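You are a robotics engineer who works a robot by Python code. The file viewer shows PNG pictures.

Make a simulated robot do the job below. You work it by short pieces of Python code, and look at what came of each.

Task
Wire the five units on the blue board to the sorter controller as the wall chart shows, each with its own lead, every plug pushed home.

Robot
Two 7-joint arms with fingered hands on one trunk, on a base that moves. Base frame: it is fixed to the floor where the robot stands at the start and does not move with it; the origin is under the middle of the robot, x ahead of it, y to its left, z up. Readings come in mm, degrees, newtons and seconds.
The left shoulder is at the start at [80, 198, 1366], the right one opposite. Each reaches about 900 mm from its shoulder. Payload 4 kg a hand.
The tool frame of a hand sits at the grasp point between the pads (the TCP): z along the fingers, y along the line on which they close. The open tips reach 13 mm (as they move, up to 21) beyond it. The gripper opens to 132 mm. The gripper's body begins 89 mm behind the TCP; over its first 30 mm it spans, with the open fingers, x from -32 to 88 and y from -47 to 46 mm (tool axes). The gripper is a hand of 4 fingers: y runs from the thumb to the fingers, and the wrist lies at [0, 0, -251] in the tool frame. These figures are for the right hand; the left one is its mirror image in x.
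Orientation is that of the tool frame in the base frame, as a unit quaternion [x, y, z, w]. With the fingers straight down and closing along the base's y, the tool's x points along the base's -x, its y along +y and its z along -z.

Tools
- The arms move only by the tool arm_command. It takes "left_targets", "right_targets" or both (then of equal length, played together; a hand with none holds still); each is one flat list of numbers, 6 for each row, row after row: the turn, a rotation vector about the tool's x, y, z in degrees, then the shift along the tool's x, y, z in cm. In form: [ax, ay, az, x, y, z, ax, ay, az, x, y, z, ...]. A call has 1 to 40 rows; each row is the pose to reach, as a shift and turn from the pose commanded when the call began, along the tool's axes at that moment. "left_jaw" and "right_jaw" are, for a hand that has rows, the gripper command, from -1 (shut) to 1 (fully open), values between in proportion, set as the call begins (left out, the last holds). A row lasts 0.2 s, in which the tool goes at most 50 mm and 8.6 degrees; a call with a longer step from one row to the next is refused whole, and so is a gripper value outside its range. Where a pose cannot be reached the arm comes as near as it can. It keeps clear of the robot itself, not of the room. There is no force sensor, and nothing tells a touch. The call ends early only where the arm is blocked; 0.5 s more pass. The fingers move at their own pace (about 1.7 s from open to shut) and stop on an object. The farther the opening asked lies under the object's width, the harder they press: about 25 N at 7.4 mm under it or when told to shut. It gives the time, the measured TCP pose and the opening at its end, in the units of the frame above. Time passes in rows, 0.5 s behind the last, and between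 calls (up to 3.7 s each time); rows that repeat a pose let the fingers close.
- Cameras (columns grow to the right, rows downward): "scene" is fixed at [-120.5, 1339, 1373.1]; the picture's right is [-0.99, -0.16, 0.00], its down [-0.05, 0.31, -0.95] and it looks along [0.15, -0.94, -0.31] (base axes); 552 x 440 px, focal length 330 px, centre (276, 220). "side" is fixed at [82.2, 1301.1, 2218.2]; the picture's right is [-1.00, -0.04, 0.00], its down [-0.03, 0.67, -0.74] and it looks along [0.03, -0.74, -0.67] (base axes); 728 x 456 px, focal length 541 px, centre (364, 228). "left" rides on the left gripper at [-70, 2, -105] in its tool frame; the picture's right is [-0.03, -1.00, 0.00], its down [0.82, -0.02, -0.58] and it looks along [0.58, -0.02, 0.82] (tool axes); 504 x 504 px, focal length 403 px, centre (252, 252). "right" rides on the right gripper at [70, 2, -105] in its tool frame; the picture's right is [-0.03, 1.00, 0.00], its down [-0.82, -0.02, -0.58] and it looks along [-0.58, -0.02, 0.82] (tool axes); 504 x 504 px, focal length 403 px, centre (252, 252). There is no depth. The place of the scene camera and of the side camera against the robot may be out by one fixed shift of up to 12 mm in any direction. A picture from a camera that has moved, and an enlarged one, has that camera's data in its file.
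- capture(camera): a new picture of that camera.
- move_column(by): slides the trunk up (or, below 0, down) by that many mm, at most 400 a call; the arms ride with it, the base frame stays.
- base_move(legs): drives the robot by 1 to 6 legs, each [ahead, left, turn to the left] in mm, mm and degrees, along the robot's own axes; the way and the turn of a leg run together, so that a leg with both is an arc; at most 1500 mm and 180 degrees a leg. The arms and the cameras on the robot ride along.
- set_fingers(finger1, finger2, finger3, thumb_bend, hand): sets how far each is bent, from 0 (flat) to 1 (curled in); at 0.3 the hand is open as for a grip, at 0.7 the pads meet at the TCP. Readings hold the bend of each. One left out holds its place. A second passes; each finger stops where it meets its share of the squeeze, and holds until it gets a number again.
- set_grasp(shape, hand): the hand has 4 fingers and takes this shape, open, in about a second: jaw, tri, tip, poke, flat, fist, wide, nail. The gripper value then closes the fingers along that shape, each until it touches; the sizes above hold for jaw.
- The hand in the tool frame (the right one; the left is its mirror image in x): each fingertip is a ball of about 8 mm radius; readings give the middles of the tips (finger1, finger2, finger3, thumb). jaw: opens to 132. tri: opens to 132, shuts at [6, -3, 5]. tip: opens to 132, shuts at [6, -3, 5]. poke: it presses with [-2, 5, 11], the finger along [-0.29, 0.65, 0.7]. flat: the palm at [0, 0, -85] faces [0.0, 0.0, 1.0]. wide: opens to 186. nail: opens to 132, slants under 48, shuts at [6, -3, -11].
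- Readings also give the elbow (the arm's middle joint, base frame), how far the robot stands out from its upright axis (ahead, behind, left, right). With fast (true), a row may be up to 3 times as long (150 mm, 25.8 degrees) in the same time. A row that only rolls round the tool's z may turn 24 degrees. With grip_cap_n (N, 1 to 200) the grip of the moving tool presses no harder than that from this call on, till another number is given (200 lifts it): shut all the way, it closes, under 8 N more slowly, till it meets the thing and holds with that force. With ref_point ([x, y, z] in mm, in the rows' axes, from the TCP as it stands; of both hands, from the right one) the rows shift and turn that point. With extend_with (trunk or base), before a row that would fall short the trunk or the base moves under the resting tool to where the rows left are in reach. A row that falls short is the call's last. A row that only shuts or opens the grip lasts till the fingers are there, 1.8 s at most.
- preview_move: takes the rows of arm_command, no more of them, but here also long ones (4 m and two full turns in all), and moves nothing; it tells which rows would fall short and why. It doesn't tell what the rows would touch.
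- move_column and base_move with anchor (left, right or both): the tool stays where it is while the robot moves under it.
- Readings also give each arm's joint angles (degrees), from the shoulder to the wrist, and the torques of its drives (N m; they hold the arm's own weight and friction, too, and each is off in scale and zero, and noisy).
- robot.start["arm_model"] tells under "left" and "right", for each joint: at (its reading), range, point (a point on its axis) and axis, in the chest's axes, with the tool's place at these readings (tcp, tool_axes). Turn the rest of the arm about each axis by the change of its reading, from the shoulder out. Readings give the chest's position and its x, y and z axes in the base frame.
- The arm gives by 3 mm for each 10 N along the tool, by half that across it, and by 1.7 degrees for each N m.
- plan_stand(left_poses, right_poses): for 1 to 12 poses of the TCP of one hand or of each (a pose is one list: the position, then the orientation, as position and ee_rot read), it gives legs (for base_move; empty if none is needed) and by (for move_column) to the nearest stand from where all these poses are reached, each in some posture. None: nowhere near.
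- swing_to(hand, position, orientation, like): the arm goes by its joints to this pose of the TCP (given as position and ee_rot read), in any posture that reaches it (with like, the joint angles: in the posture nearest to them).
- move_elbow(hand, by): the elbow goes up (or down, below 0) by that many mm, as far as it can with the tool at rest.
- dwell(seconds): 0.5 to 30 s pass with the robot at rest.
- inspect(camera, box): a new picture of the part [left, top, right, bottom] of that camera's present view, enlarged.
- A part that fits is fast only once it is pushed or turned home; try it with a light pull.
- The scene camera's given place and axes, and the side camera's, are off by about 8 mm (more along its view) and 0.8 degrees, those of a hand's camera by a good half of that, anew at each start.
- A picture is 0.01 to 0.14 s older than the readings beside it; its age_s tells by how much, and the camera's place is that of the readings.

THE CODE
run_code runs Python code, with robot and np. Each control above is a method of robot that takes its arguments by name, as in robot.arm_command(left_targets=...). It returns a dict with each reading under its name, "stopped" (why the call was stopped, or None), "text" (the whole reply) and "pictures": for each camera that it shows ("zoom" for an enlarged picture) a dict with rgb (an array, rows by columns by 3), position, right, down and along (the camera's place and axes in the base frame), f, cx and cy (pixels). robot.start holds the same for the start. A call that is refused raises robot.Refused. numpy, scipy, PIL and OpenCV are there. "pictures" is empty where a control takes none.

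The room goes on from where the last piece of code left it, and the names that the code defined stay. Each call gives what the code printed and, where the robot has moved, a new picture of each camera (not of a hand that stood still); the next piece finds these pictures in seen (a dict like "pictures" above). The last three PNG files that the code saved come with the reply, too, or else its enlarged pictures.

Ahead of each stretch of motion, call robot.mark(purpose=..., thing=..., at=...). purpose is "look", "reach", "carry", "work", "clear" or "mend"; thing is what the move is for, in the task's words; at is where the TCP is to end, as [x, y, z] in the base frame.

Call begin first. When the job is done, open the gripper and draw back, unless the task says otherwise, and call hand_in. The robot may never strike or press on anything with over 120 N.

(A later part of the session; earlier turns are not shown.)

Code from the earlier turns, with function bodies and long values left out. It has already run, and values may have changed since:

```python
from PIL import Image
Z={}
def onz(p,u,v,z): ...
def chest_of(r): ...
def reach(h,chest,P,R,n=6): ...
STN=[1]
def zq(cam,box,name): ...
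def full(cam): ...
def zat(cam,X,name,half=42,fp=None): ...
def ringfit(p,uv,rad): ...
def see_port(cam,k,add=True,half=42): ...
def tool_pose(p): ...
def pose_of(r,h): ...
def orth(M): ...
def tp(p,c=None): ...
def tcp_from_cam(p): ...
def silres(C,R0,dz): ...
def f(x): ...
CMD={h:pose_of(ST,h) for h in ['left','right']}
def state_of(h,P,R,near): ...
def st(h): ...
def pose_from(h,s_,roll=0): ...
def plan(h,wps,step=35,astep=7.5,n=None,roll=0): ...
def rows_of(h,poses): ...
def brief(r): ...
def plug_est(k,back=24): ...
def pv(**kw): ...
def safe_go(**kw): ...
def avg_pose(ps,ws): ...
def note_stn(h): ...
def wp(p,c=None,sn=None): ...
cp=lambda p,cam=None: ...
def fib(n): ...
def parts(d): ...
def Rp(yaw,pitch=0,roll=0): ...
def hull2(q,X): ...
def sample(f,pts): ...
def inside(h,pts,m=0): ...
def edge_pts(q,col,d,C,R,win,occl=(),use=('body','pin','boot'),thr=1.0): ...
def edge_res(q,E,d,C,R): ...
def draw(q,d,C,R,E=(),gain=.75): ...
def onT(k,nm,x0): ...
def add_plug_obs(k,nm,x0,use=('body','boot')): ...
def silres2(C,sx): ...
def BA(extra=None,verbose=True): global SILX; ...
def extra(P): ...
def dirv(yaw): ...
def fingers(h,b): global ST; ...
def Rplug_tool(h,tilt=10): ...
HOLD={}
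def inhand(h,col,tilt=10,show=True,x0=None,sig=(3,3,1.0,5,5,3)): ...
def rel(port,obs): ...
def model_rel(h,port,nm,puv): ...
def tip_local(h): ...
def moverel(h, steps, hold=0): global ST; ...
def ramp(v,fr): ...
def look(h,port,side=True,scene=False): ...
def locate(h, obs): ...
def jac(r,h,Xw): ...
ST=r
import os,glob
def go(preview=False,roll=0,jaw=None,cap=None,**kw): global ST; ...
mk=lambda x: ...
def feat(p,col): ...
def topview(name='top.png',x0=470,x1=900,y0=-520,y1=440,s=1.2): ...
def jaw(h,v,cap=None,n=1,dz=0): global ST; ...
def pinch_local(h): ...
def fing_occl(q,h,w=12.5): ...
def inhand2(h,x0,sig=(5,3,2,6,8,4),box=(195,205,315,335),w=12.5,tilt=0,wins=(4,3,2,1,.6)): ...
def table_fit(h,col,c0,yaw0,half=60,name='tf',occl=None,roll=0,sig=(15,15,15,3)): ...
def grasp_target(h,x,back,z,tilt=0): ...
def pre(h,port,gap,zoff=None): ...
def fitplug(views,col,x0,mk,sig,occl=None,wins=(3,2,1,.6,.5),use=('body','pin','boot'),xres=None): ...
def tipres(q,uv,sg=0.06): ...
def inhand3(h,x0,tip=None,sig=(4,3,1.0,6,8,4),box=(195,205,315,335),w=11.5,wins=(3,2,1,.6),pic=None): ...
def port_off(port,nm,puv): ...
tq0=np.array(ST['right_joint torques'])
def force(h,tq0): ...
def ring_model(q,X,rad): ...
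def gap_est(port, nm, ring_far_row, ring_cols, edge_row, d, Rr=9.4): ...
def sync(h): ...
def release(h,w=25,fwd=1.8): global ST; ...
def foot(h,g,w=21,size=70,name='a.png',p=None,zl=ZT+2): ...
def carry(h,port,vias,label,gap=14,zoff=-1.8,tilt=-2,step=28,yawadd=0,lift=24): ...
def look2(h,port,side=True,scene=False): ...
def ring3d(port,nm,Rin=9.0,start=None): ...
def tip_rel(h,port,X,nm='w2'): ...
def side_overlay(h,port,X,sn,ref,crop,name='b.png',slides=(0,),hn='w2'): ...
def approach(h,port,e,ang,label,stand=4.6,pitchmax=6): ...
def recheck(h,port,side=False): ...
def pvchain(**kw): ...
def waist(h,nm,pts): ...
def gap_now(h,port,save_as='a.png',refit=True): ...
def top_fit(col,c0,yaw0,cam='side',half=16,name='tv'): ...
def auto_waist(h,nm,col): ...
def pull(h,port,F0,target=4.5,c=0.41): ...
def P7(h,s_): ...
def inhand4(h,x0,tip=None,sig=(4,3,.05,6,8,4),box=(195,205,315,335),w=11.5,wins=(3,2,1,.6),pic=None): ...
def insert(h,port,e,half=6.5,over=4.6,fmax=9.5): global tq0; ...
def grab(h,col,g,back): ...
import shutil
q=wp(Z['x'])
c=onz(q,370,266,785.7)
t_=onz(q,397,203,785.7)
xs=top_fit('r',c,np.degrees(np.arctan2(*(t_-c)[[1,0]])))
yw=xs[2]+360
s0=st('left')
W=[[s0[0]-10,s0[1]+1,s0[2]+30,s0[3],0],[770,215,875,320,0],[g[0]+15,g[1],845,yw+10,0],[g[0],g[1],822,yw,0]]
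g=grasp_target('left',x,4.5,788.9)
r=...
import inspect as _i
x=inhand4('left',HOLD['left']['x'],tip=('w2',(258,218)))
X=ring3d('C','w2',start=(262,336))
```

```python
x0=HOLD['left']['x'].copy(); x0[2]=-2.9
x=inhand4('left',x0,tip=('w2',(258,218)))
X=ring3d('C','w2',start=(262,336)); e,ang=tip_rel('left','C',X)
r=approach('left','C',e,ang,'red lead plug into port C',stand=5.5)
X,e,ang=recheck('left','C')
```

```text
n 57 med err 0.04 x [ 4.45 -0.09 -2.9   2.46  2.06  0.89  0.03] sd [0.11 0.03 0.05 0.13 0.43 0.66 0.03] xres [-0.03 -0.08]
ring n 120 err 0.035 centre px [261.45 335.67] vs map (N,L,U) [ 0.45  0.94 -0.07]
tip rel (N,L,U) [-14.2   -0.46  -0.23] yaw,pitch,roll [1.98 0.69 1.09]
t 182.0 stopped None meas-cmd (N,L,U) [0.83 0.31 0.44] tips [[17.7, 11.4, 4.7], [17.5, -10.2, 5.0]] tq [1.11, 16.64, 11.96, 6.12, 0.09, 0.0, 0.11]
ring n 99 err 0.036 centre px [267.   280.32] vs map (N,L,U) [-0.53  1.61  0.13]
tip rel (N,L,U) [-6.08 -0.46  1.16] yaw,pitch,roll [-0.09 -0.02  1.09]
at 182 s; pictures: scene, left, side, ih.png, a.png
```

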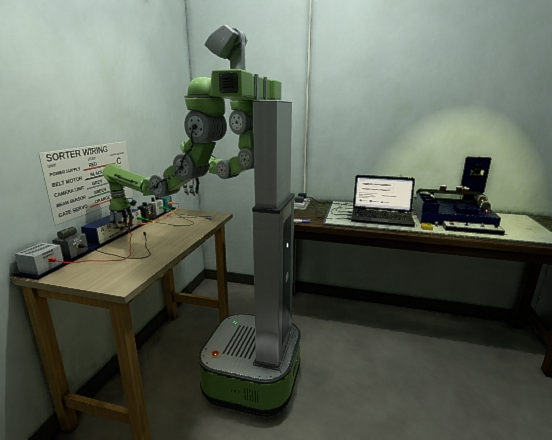

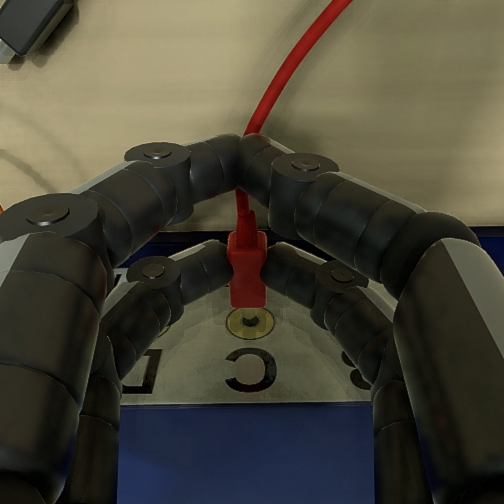

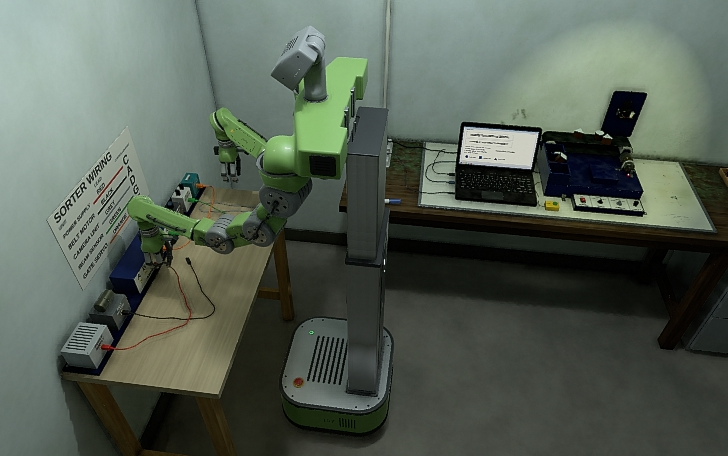

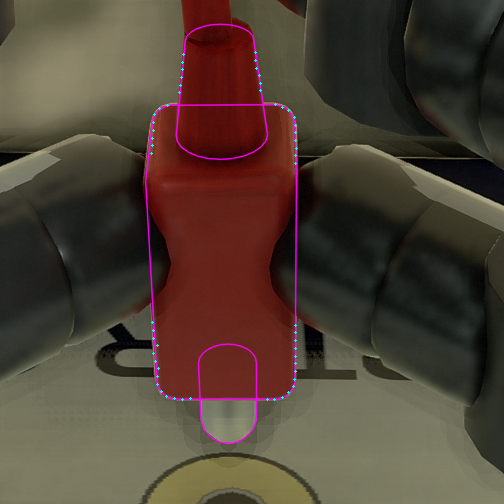

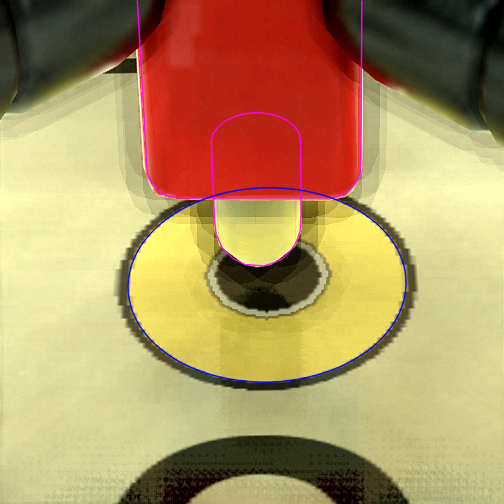

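```python
e2=e.copy(); e2[2]=0.8
gp=insert('left','C',e2,half=5,over=4.8)
```

```text
t 183.1 stopped None meas-cmd (N,L,U) [-1.32  1.19 -0.75] tips [[17.7, 11.4, 4.7], [17.9, -10.3, 3.8]] tq [2.74, 18.57, 12.99, 7.11, -0.39, -0.95, 0.06]
force by hand (N,L,U) [ 4.42  1.01 -0.37]
n 59 med err 0.07 x [ 4.18 -0.26 -2.89  2.42  2.33  3.38] sd [0.11 0.04 0.05 0.19 0.63 0.67] xres []
ring n 82 err 0.037 centre px [283.07 277.  ] vs map (N,L,U) [ 0.22  1.99 -1.08]
GAP 6.84
tip rel (N,L,U) [-0.8   0.15  0.63] yaw,pitch,roll [-0.22  0.14  3.62]
t 184.4 stopped None meas-cmd (N,L,U) [-3.75 -0.68 -0.89] tips [[17.7, 11.4, 4.7], [18.8, -12.0, 4.0]] tq [3.26, 22.15, 14.75, 8.14, -0.51, -2.65, 0.14]
force by hand (N,L,U) [14.1  -0.45 -4.27]
n 59 med err 0.13 x [ 3.89 -0.18 -2.89  3.32  2.8   4.31] sd [0.12 0.05 0.05 0.23 0.66 0.74] xres []
ring n 54 err 0.033 centre px [264.86 298.01] vs map (N,L,U) [ 1.26  0.61 -0.53]
GAP 0.4
tip rel (N,L,U) [ 6.25  0.39 -0.04] yaw,pitch,roll [0.71 0.29 4.49]
at 184 s; pictures: scene, left, side, a.png
```

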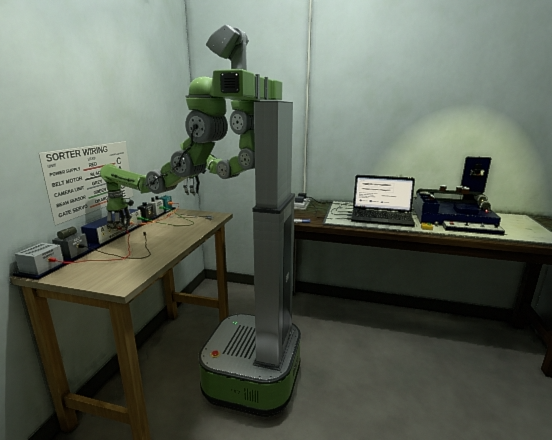

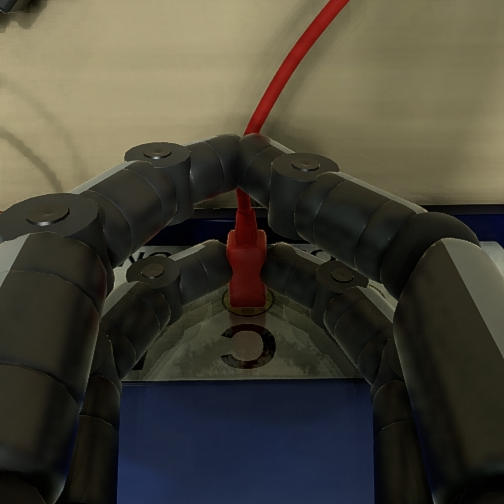

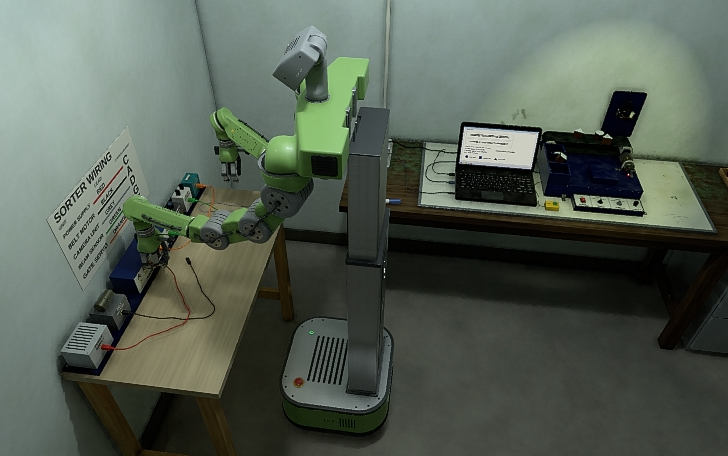

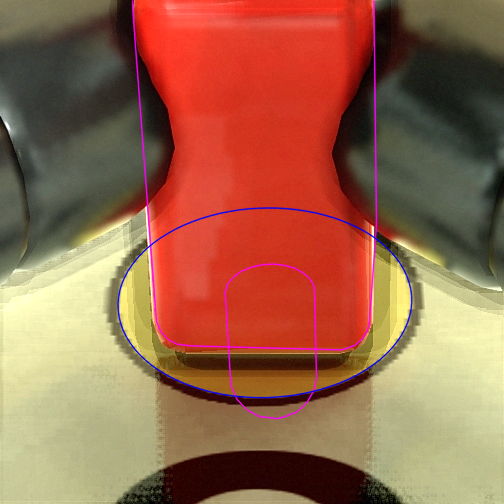

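```python
F,gp=pull('left','C',FL[0])
```

```text
t 185.3 stopped None meas-cmd (N,L,U) [ 2.38  0.98 -0.26] tips [[17.7, 11.4, 4.7], [18.8, -12.0, 4.0]] tq [1.86, 17.41, 12.64, 6.9, -0.22, 0.11, 0.09]
force by hand (N,L,U) [-1.5   1.5   3.32]
n 58 med err 0.08 x [ 4.4  -0.31 -2.88  2.47  3.06  0.11] sd [0.11 0.06 0.05 0.24 0.64 0.92] xres []
ring n 52 err 0.035 centre px [281.98 289.63] vs map (N,L,U) [ 0.26  1.73 -0.29]
GAP 0.31
tip rel (N,L,U) [5.97 0.02 0.66] yaw,pitch,roll [-0.17  0.98  0.3 ]
at 185 s; pictures: scene, side, a.png
```

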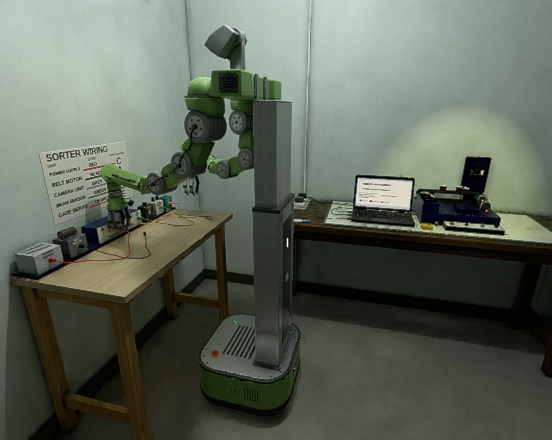

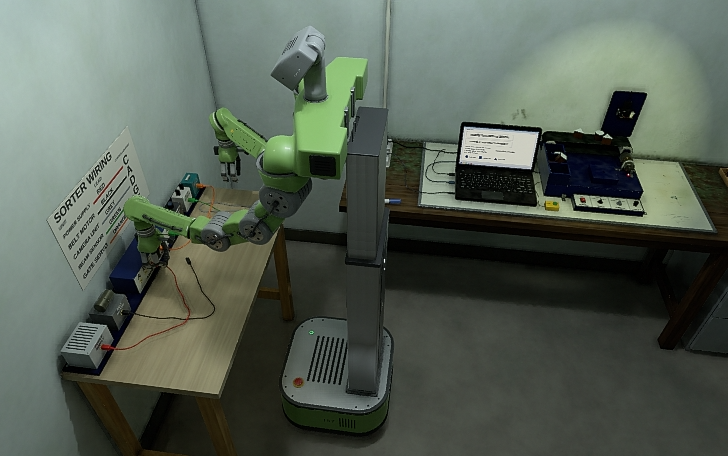

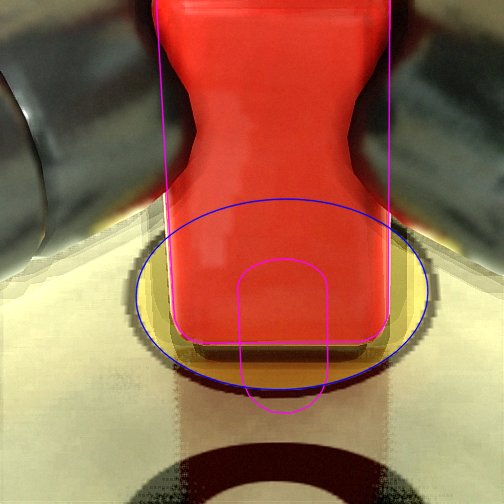

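```python
moverel('left',[(-1.2,0,0)]); F=force('left',tq0); gp=gap_now('left','C')
topview('c.png')
print(top_fit('k',(745,-60),-47))
```

```text
t 185.7 stopped None meas-cmd (N,L,U) [3.38 0.96 0.14] tips [[17.7, 11.4, 4.7], [18.8, -12.0, 4.0]] tq [1.48, 16.96, 12.55, 6.39, -0.03, 0.57, 0.06]
force by hand (N,L,U) [-3.76  1.21  4.05]
n 59 med err 0.08 x [ 4.34 -0.32 -2.88  2.24  3.11  0.29] sd [0.1  0.06 0.05 0.23 0.63 0.9 ] xres []
ring n 55 err 0.039 centre px [281.83 286.65] vs map (N,L,U) [ 0.29  1.71 -0.38]
GAP 0.13
tip rel (N,L,U) [ 5.72 -0.05  1.2 ] yaw,pitch,roll [-0.4   1.05  0.48]
n 66 med err 0.26 x [750.05 -57.91 -52.6 ] sd [0.11 0.16 0.24] xres []
[750.05 -57.91 -52.6 ]
at 186 s; pictures: scene, side, a.png, c.png, tv.png
```

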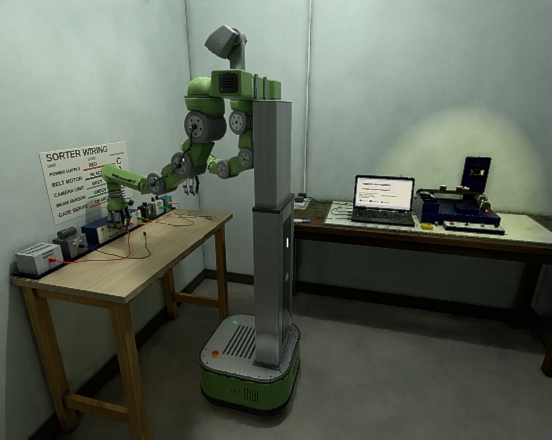

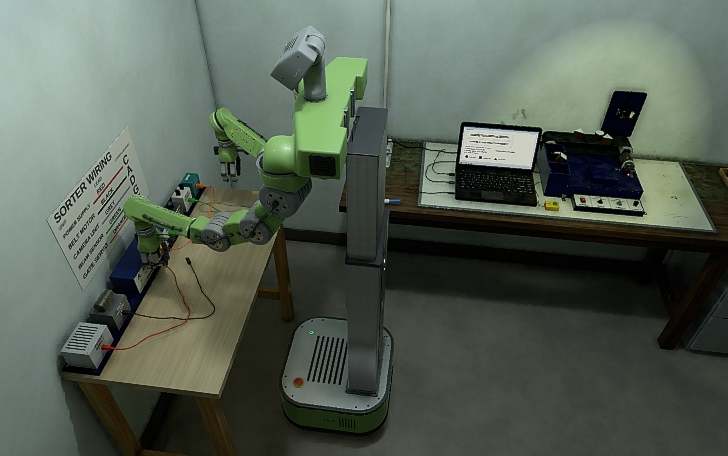

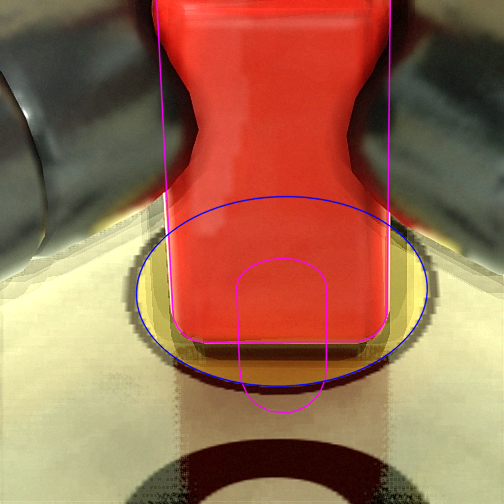

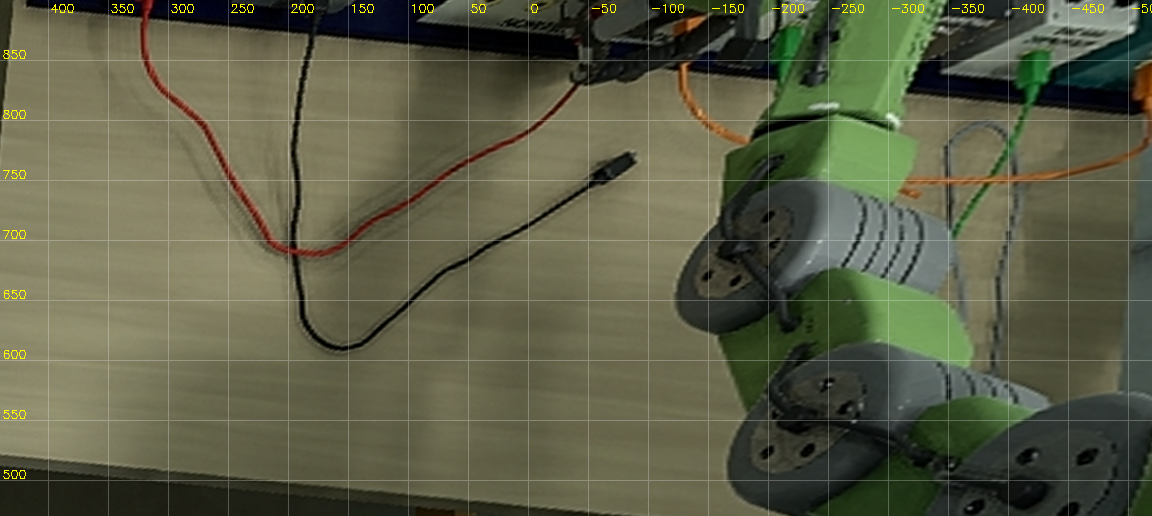

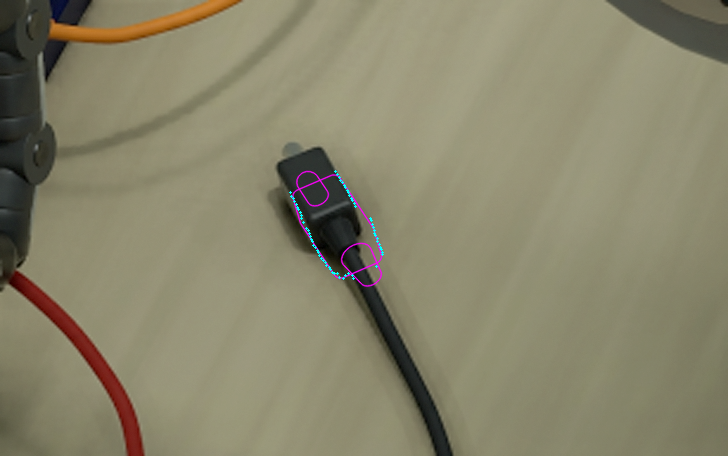

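```python
xk=top_fit('k',(756,-67),-54); print(xk)
print(st('left'))
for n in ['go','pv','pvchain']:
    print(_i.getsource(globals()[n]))
```

```text
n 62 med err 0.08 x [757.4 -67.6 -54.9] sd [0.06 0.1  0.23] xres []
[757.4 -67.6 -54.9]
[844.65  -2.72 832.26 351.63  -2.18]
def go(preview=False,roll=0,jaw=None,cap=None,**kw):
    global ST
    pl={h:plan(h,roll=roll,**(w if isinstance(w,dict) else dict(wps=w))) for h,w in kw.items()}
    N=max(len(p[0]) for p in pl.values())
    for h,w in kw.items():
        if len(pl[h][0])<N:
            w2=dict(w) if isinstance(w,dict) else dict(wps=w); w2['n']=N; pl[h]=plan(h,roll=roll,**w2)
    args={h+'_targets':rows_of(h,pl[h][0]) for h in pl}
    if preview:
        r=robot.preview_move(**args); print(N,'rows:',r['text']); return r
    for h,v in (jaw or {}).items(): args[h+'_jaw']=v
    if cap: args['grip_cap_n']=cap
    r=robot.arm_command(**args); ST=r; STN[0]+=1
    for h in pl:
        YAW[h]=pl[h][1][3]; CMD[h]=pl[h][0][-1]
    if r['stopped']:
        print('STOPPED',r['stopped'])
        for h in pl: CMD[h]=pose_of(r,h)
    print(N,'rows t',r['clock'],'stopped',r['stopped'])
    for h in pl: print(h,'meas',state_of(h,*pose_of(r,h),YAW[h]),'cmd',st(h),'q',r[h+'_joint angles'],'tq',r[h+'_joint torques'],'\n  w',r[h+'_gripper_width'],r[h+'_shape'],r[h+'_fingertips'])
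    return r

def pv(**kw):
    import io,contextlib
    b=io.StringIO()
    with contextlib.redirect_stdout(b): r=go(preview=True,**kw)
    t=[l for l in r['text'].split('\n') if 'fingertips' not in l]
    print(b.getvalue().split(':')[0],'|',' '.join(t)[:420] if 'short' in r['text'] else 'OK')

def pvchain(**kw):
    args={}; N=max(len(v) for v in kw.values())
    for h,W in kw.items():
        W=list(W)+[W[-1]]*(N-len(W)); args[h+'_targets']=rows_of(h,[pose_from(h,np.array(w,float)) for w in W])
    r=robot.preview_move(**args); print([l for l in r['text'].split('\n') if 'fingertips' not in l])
at 186 s; pictures: tv.png
```

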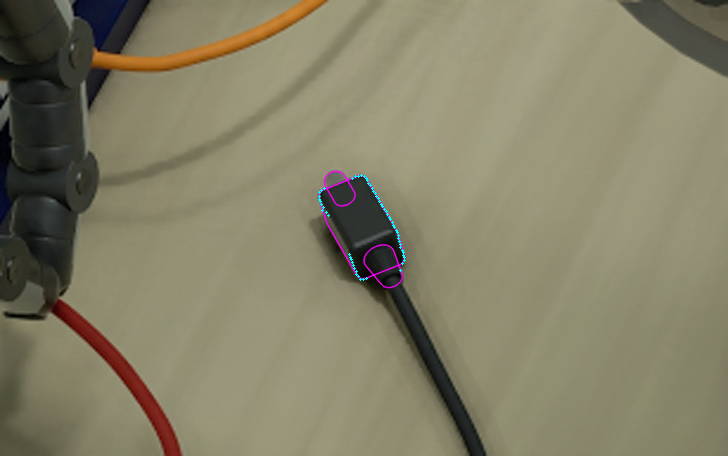

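```python
s0=st('left'); yk=xk[2]+360
hv=[*(np.array([xk[0],xk[1],822])-4.5*dirv(yk)),yk,0]
W=[[s0[0]-2,s0[1],s0[2]+10,s0[3],s0[4]],[s0[0]-12,s0[1],s0[2]+30,s0[3]-3,s0[4]],[785,-42,862,322,0],[hv[0],hv[1],840,yk,0],hv]
pv(left=dict(wps=W,step=32))
pvchain(left=W+[[hv[0],hv[1],788.7,yk,0],[hv[0],hv[1],830,yk,0],[770,0,880,330,0],[810,70,870,352,0],[835,77,832,354,-1],[858,75,832,354,-1]])
print(ST['left_joint angles'])
```

```text
10 rows | OK
['every row is in reach']
[-12.1, 32.7, 15.3, 49.6, 137.2, 123.6, 56.7]
at 186 s; pictures: scene, side
```

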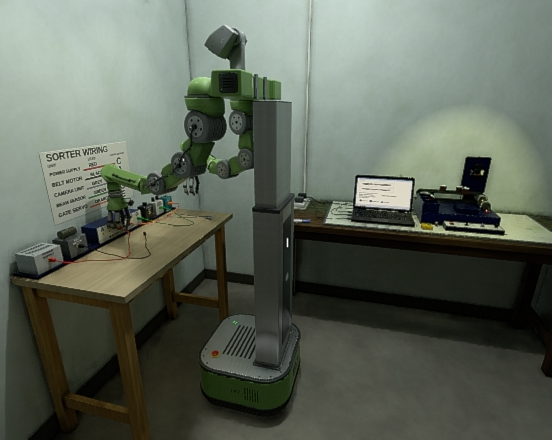

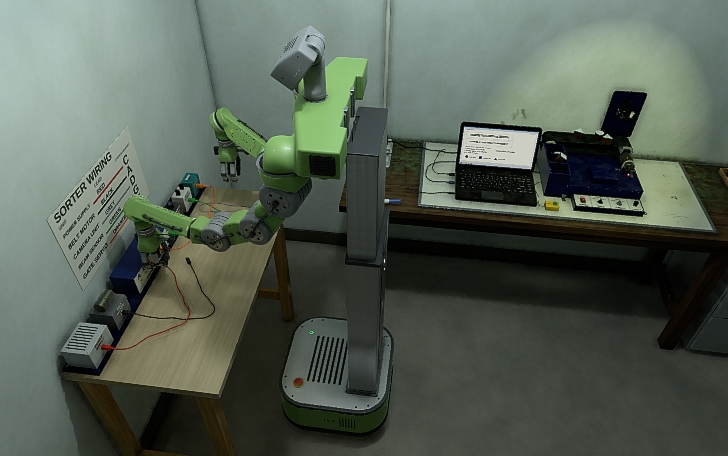

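```python
robot.mark(purpose='clear',thing='red lead plug in port C',at=[round(v) for v in CMD['left'][0]+[0,0,30]])
r=release('left',w=26,fwd=2.4)
s0=st('left')
W=[[s0[0]-2,s0[1],s0[2]+10,s0[3],s0[4]],[s0[0]-12,s0[1],s0[2]+30,s0[3]-3,s0[4]],[785,-42,862,322,0],[hv[0],hv[1],840,yk,0],hv]
robot.mark(purpose='reach',thing='black lead, free plug',at=[round(v) for v in pose_from('left',np.array(hv))[0]])
r=safe_go(left=dict(wps=W,step=32))
note_stn('left'); x=table_fit('left','k',xk[:2],yk); g=grasp_target('left',x,4.5,788.7); full('left'); foot('left',g)
```

```text
t 186.7 w 27.4 [[-17.6, 21.3, 4.2], [17.4, 21.5, 5.1], [17.2, -21.6, 4.9], [-18.9, -21.0, 4.3]] tq [1.58, 17.16, 11.84, 6.3, 0.03, -0.04, 0.13]
10 rows t 189.1 stopped None
left meas [756.95 -63.52 821.18 305.08  -0.05] cmd [754.81 -63.91 822.   305.1    0.  ] q [-20.9, 12.4, 29.0, 61.4, 133.7, 128.7, 15.8] tq [1.99, 12.84, 11.61, 6.39, -0.08, 0.11, 0.07] 
  w 26.5 jaw [[-17.6, 21.3, 4.2], [18.6, 21.1, 4.8], [18.5, -20.4, 4.5], [-18.9, -21.0, 4.3]]
n 104 med err 0.04 x [757.08 -65.98 304.58   1.2 ] sd [0.07 0.08 0.15 0.69] xres []
target [752.78 -62.42 788.7 ] cmd-meas [-1.74 -0.15  0.  ]
at 189 s; pictures: scene, left, side, tf.png, a.png
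```

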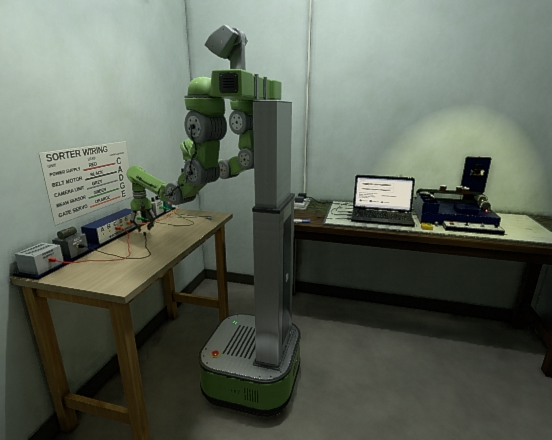

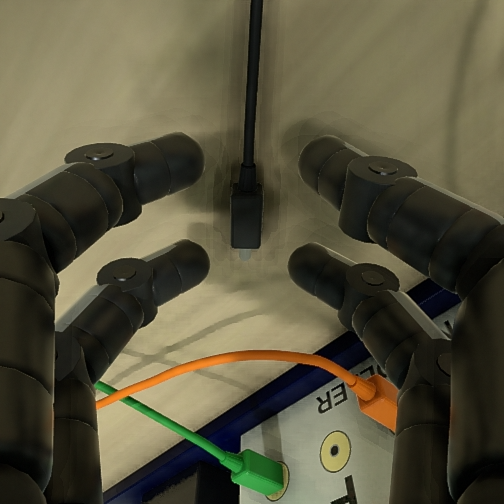

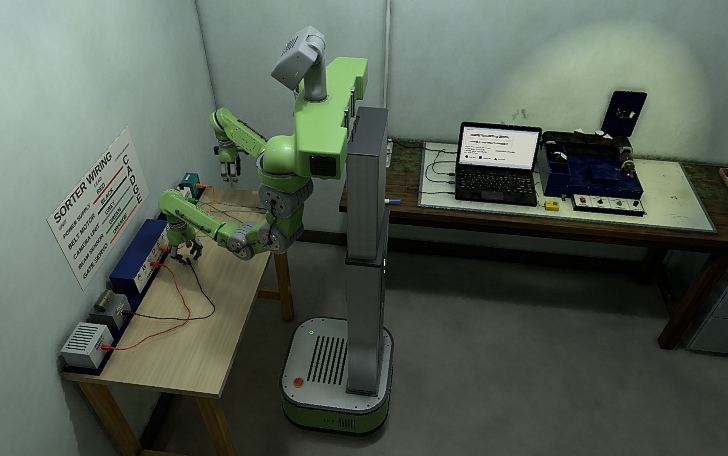

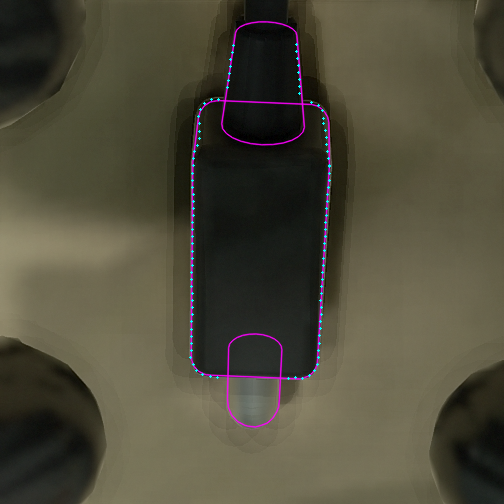

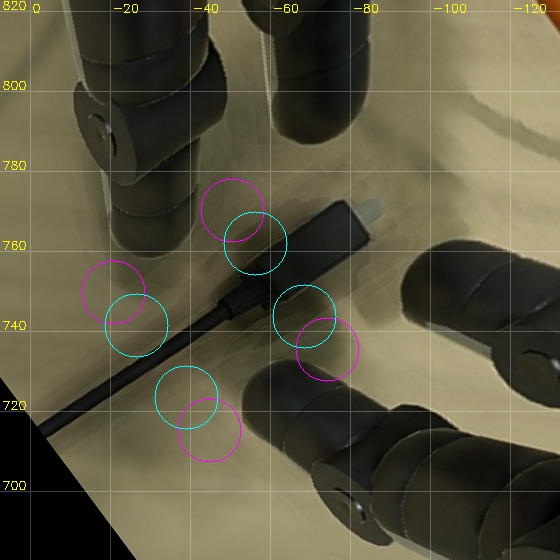

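```python
x=grab('left','k',g,4.5)
print(auto_waist('left',f'IH{STN[0]}','k'))
```

```text
6 rows t 190.6 stopped None
left meas [752.64 -63.29 788.87 304.72  -0.1 ] cmd [752.78 -62.42 788.7  304.58   0.  ] q [-20.9, 13.4, 24.3, 60.4, 138.1, 121.5, 19.9] tq [1.74, 12.49, 10.96, 6.13, 0.0, 0.04, 0.07] 
  w 26.5 jaw [[-17.6, 21.3, 4.2], [18.6, 21.1, 4.8], [18.5, -20.4, 4.5], [-18.9, -21.0, 4.3]]
t 191.5 [752.86 -63.29 789.38 304.72  -0.05] w 5.6 [0.68, 0.66, 0.67, 0.69] [[-17.5, 11.7, 4.9], [17.9, 14.2, 6.0], [18.1, -13.5, 6.5], [-19.1, -10.0, 5.5]] tq [1.88, 12.0, 11.09, 5.96, -0.01, 0.11, 0.02]
t 192.4 [753.45 -63.38 789.95 304.72  -0.15] w 0.0 [0.7, 0.67, 0.69, 0.7] [[-17.9, 6.9, 7.1], [18.5, 12.5, 2.8], [18.3, -11.2, 3.8], [-19.5, -1.4, 6.3]] tq [1.61, 13.0, 10.41, 5.61, -0.15, -0.26, 0.15]
n 64 med err 0.06 x [ 5.6  -1.28 -3.27  1.2   1.91 -2.25  0.07] sd [0.21 0.08 0.2  0.25 1.28 1.05 0.04] xres []
waist px [[208.6, 218.9], [271.7, 278.9]]
waist [[18.    1.63  7.99]
 [18.   -3.82 -0.21]]
[[18.    1.63  7.99]
 [18.   -3.82 -0.21]]
at 193 s; pictures: scene, left, side, ih.png
```

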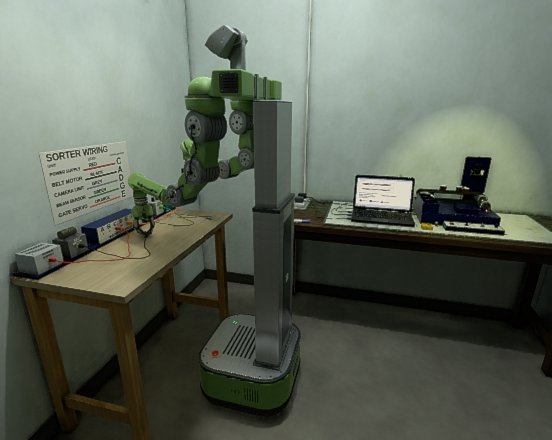

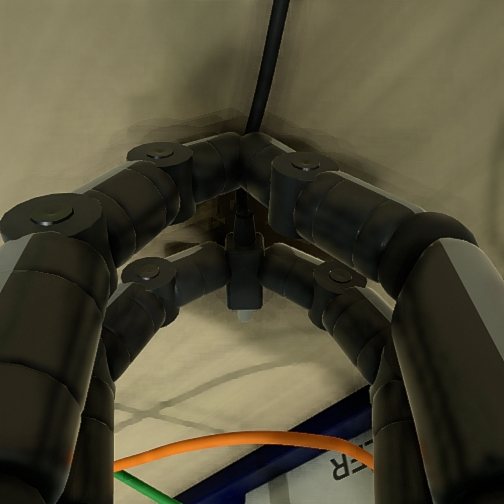

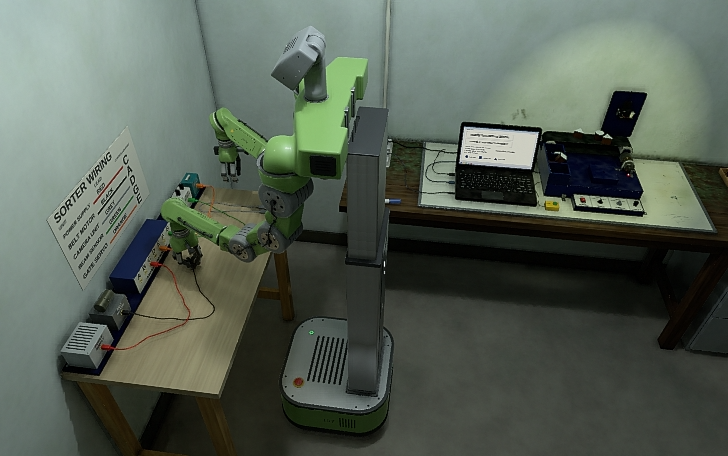

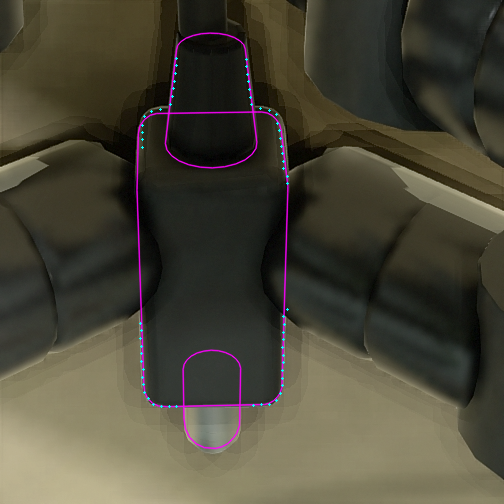

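```python
r=carry('left','A',[[765,-20,852,326,0],[790,55,858,349,-.5],[815,78,842,353.6,-1]],'black lead plug to port A',yawadd=360,zoff=-3.2,tilt=-1)
look2('left','A')
```

```text
12 rows t 196.0 stopped None
left meas [834.61  78.5  832.25 353.58  -0.81] cmd [831.53  78.54 832.54 353.64  -1.  ] q [-4.0, 21.7, 21.7, 59.0, 133.3, 129.6, 46.8] tq [1.33, 14.75, 11.97, 6.3, 0.07, -0.02, 0.09] 
  w 0.0 jaw [[-18.9, 5.4, 6.4], [17.8, 11.7, 4.6], [17.3, -10.5, 4.4], [-18.9, -1.0, 5.3]]
at 196 s; pictures: scene, left, side, a.png, b.png
```

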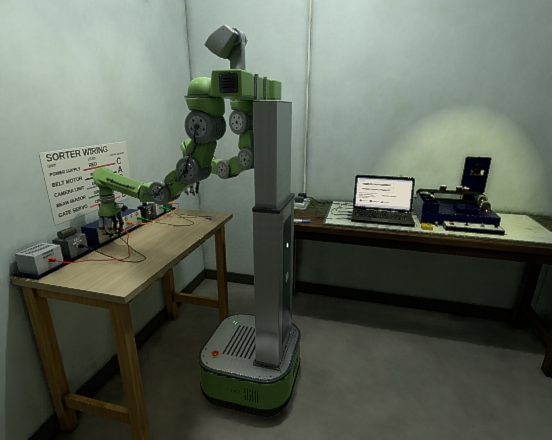

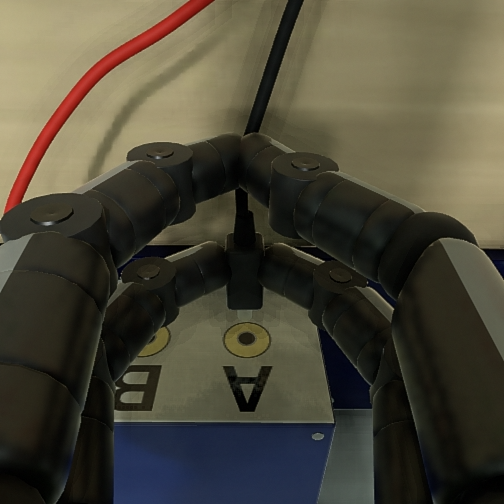

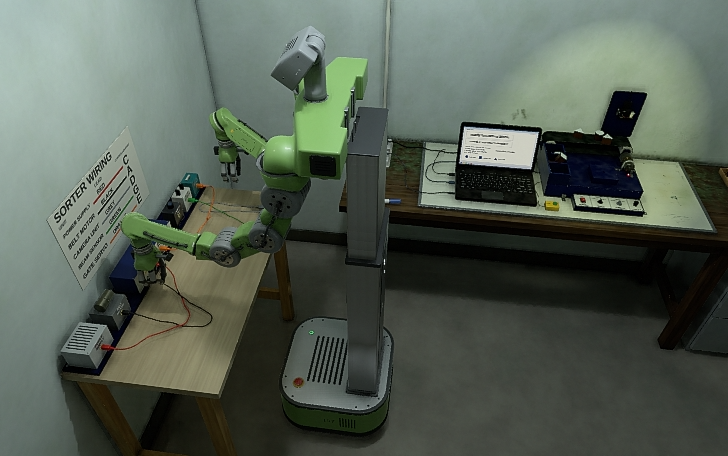

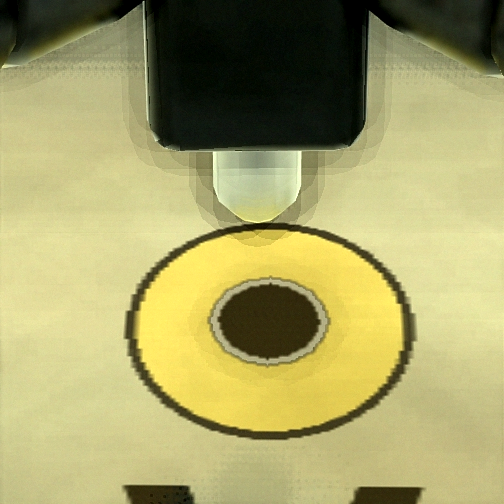

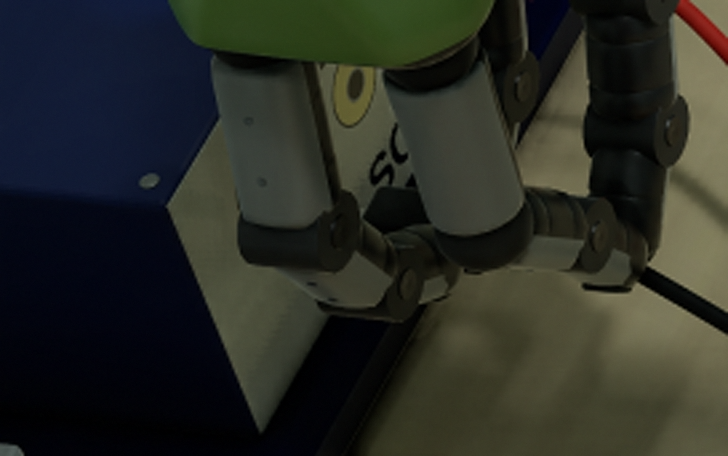

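```python
x0=HOLD['left']['x'].copy(); x0[2]=-3.2
x=inhand4('left',x0,tip=('w2',(257,222)))
X=ring3d('A','w2',start=(269,322)); e,ang=tip_rel('left','A',X)
side_overlay('left','A',X,'d5',('B',(355,86)),(320,150,560,285))
im=Z[f'IH{STN[0]}']['rgb'].astype(float); Image.fromarray(np.clip((im/255)**.6*330,0,255).astype(np.uint8)).save('c.png')
```

```text
n 61 med err 0.03 x [ 5.3  -1.23 -3.2   1.26  4.75 -1.88  0.08] sd [0.12 0.04 0.05 0.12 0.46 0.8  0.03] xres [0.02 0.04]
ring n 120 err 0.034 centre px [270.01 325.98] vs map (N,L,U) [ 0.9   1.12 -0.65]
tip rel (N,L,U) [-15.25  -0.93   1.75] yaw,pitch,roll [ 0.47  3.92 -1.79]
at 196 s; pictures: ih.png, b.png, c.png
```

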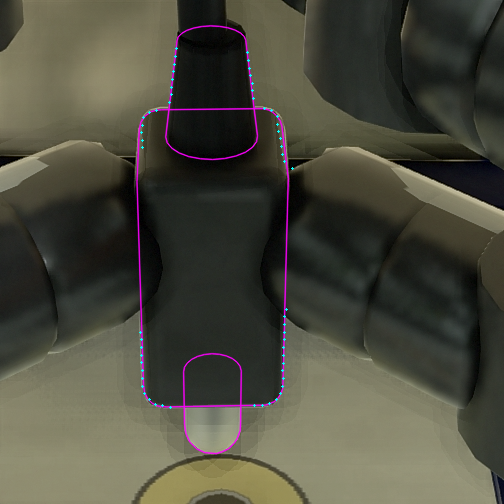

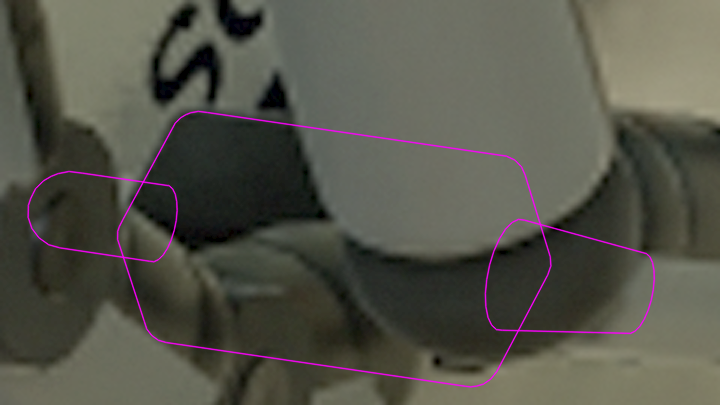

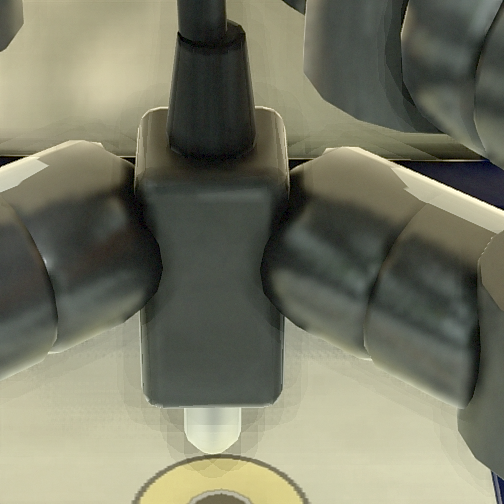

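```python
x0=HOLD['left']['x'].copy(); x0[2]=-2.8
x=inhand4('left',x0,tip=('w2',(257,222)))
X=ring3d('A','w2',start=(269,322)); e,ang=tip_rel('left','A',X)
ang[1]*=0.7
r=approach('left','A',e,ang,'black lead plug into port A',stand=5.8)
X,e,ang=recheck('left','A')
os.remove('ih.png')
```

```text
n 61 med err 0.05 x [ 4.99 -1.24 -2.8   1.29  4.44 -1.84  0.06] sd [0.11 0.04 0.05 0.13 0.45 0.83 0.03] xres [-0.04  0.14]
ring n 120 err 0.034 centre px [270.01 325.98] vs map (N,L,U) [ 0.9   1.12 -0.65]
tip rel (N,L,U) [-15.55  -0.92   2.05] yaw,pitch,roll [ 0.5   3.61 -1.76]
t 197.2 stopped None meas-cmd (N,L,U) [ 2.8   0.89 -2.79] tips [[17.8, 11.7, 4.6], [17.3, -10.5, 4.4]] tq [1.61, 16.34, 11.51, 5.93, 0.03, 0.04, 0.14]
ring n 108 err 0.036 centre px [270.65 285.43] vs map (N,L,U) [ 0.73  1.99 -1.8 ]
tip rel (N,L,U) [-5.62 -0.49 -0.97] yaw,pitch,roll [ 0.14  1.12 -2.14]
at 197 s; pictures: scene, left, side, a.png
```

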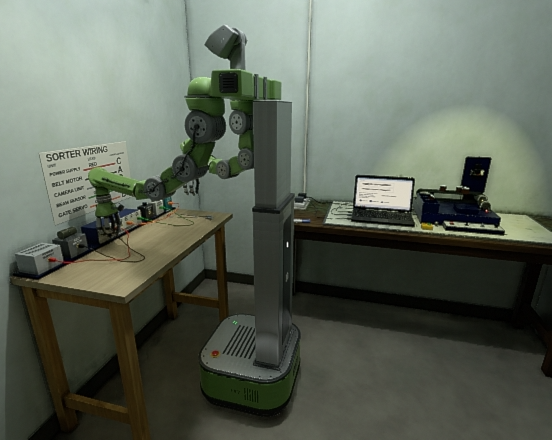

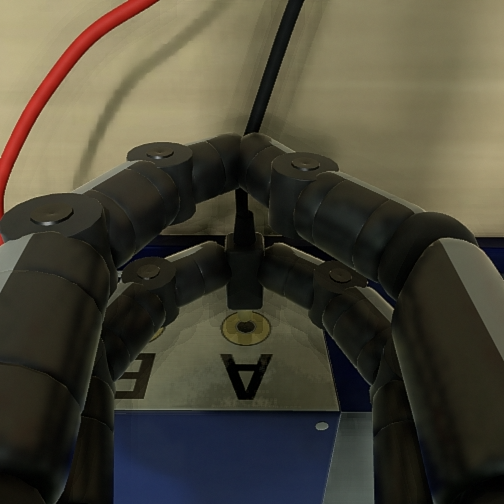

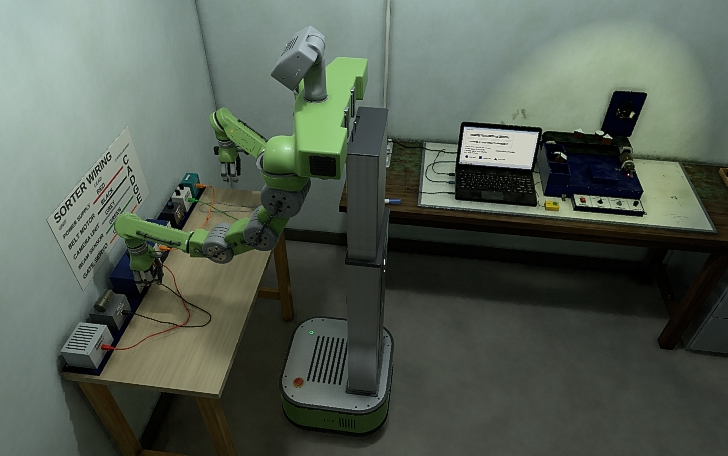

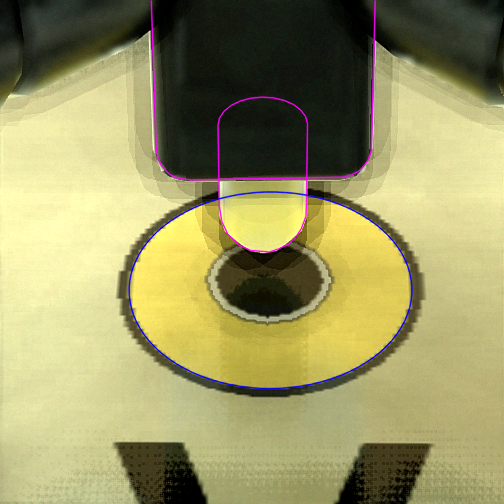

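```python
gp=insert('left','A',e,half=5,over=4.8)
```

```text
t 198.3 stopped None meas-cmd (N,L,U) [ 1.04 -1.56 -0.17] tips [[18.0, 13.4, 3.7], [17.3, -10.5, 4.4]] tq [2.09, 19.06, 13.27, 7.46, -0.17, -1.02, 0.21]
force by hand (N,L,U) [ 6.05  0.42 -0.18]
n 63 med err 0.08 x [ 4.67 -1.46 -2.81  0.82  4.15 -2.12] sd [0.11 0.06 0.05 0.22 0.65 0.91] xres []
ring n 82 err 0.038 centre px [260.33 292.81] vs map (N,L,U) [ 0.61  0.51 -0.28]
GAP 6.23
tip rel (N,L,U) [-0.04 -0.19  0.64] yaw,pitch,roll [-0.41  0.83 -2.26]
t 199.9 stopped None meas-cmd (N,L,U) [-2.45 -0.55 -0.02] tips [[18.0, 13.4, 3.7], [17.3, -10.5, 4.4]] tq [2.17, 21.9, 14.8, 8.63, -0.23, -1.83, 0.17]
force by hand (N,L,U) [10.79  0.32 -0.21]
n 62 med err 0.1 x [ 4.49 -1.45 -2.81  1.18  4.24 -0.84] sd [0.12 0.09 0.05 0.45 0.66 0.79] xres []
ring n 81 err 0.042 centre px [266.57 299.38] vs map (N,L,U) [0.74 0.95 0.13]
GAP 0.19
tip rel (N,L,U) [ 6.28 -0.08  0.33] yaw,pitch,roll [ 0.01  0.59 -0.98]
at 200 s; pictures: scene, left, side, a.png
```

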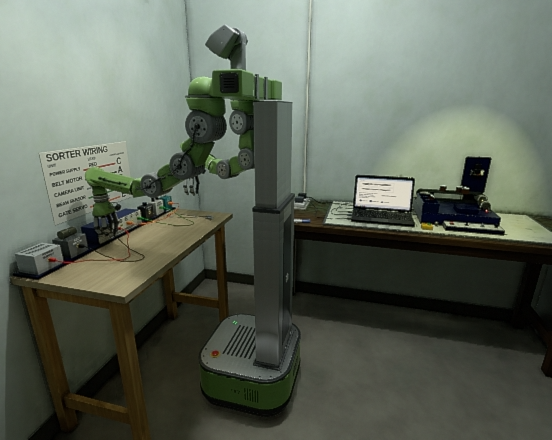

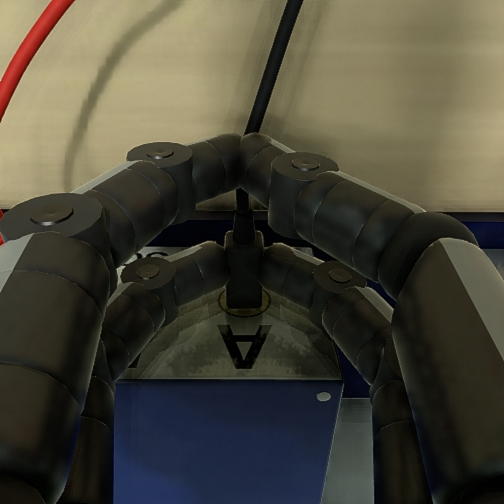

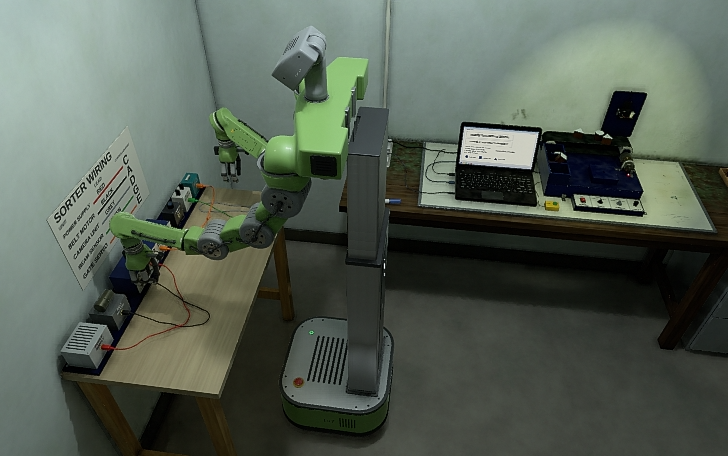

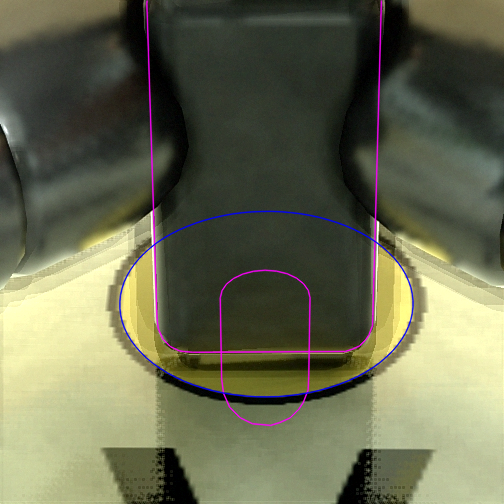

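```python
F,gp=pull('left','A',FL[0],target=6)
```

```text
t 200.9 stopped None meas-cmd (N,L,U) [2.7  0.4  0.61] tips [[18.0, 13.4, 3.7], [17.3, -10.5, 4.4]] tq [2.05, 15.8, 11.63, 6.68, -0.09, 0.29, 0.15]
force by hand (N,L,U) [-2.03  0.63  2.7 ]
n 60 med err 0.12 x [ 8.06 -1.33 -2.81  1.29  4.78 -0.42] sd [0.14 0.06 0.05 0.24 0.67 0.83] xres []
ring n 82 err 0.037 centre px [278.43 291.93] vs map (N,L,U) [0.11 1.45 0.14]
GAP -2.87
tip rel (N,L,U) [ 9.18 -0.01  0.75] yaw,pitch,roll [ 0.01  1.56 -0.53]
at 201 s; pictures: scene, side, a.png
```

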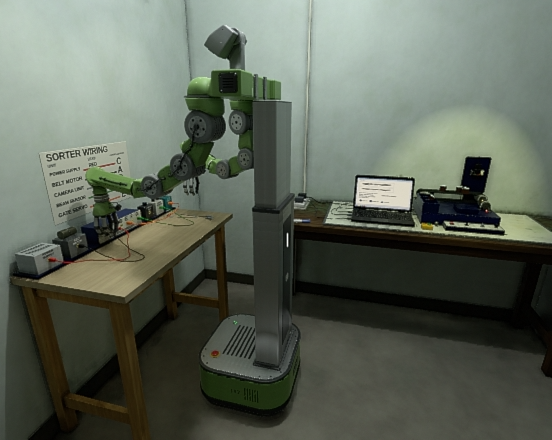

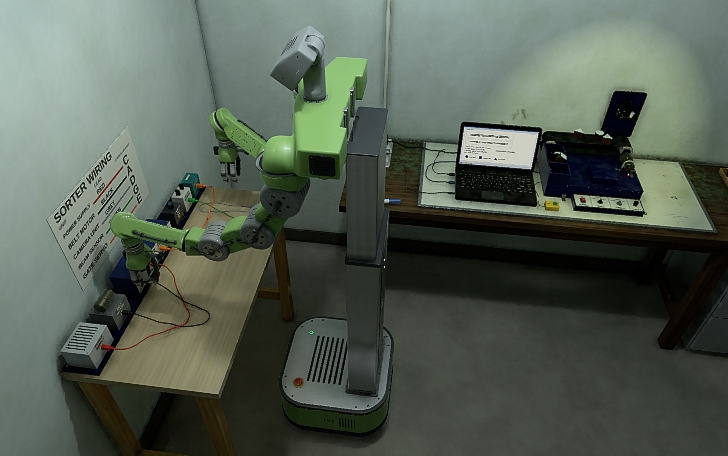

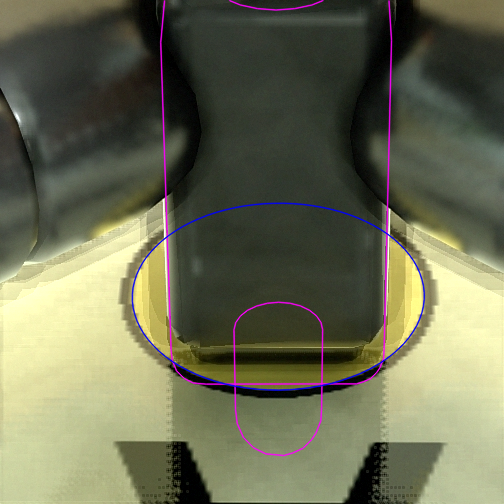

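```python
HOLD['left']['x']=np.array([4.8,-1.4,-2.81,1.2,4.3,-0.8])
moverel('left',[(-1.4,0,0)]); F=force('left',tq0)
note_stn('left'); inhand3('left',HOLD['left']['x'],sig=(1,3,.05,6,.7,4),wins=(1.5,1,.6)); gp=gap_now('left','A',refit=False)
topview('c.png')
```

```text
t 201.2 stopped None meas-cmd (N,L,U) [3.9  0.38 0.73] tips [[18.0, 13.4, 3.7], [17.3, -10.5, 4.4]] tq [1.41, 15.05, 11.31, 5.67, -0.22, 0.93, 0.06]
force by hand (N,L,U) [-6.24  1.14  4.04]
n 62 med err 0.08 x [ 5.12 -1.46 -2.82  1.18  4.12 -0.83] sd [0.1  0.09 0.05 0.31 0.64 0.81] xres []
ring n 81 err 0.037 centre px [278.03 292.99] vs map (N,L,U) [-0.02  1.41  0.24]
GAP 0.07
tip rel (N,L,U) [ 6.14 -0.08  0.69] yaw,pitch,roll [-0.1   0.92 -0.94]
at 201 s; pictures: scene, side, a.png, c.png
```

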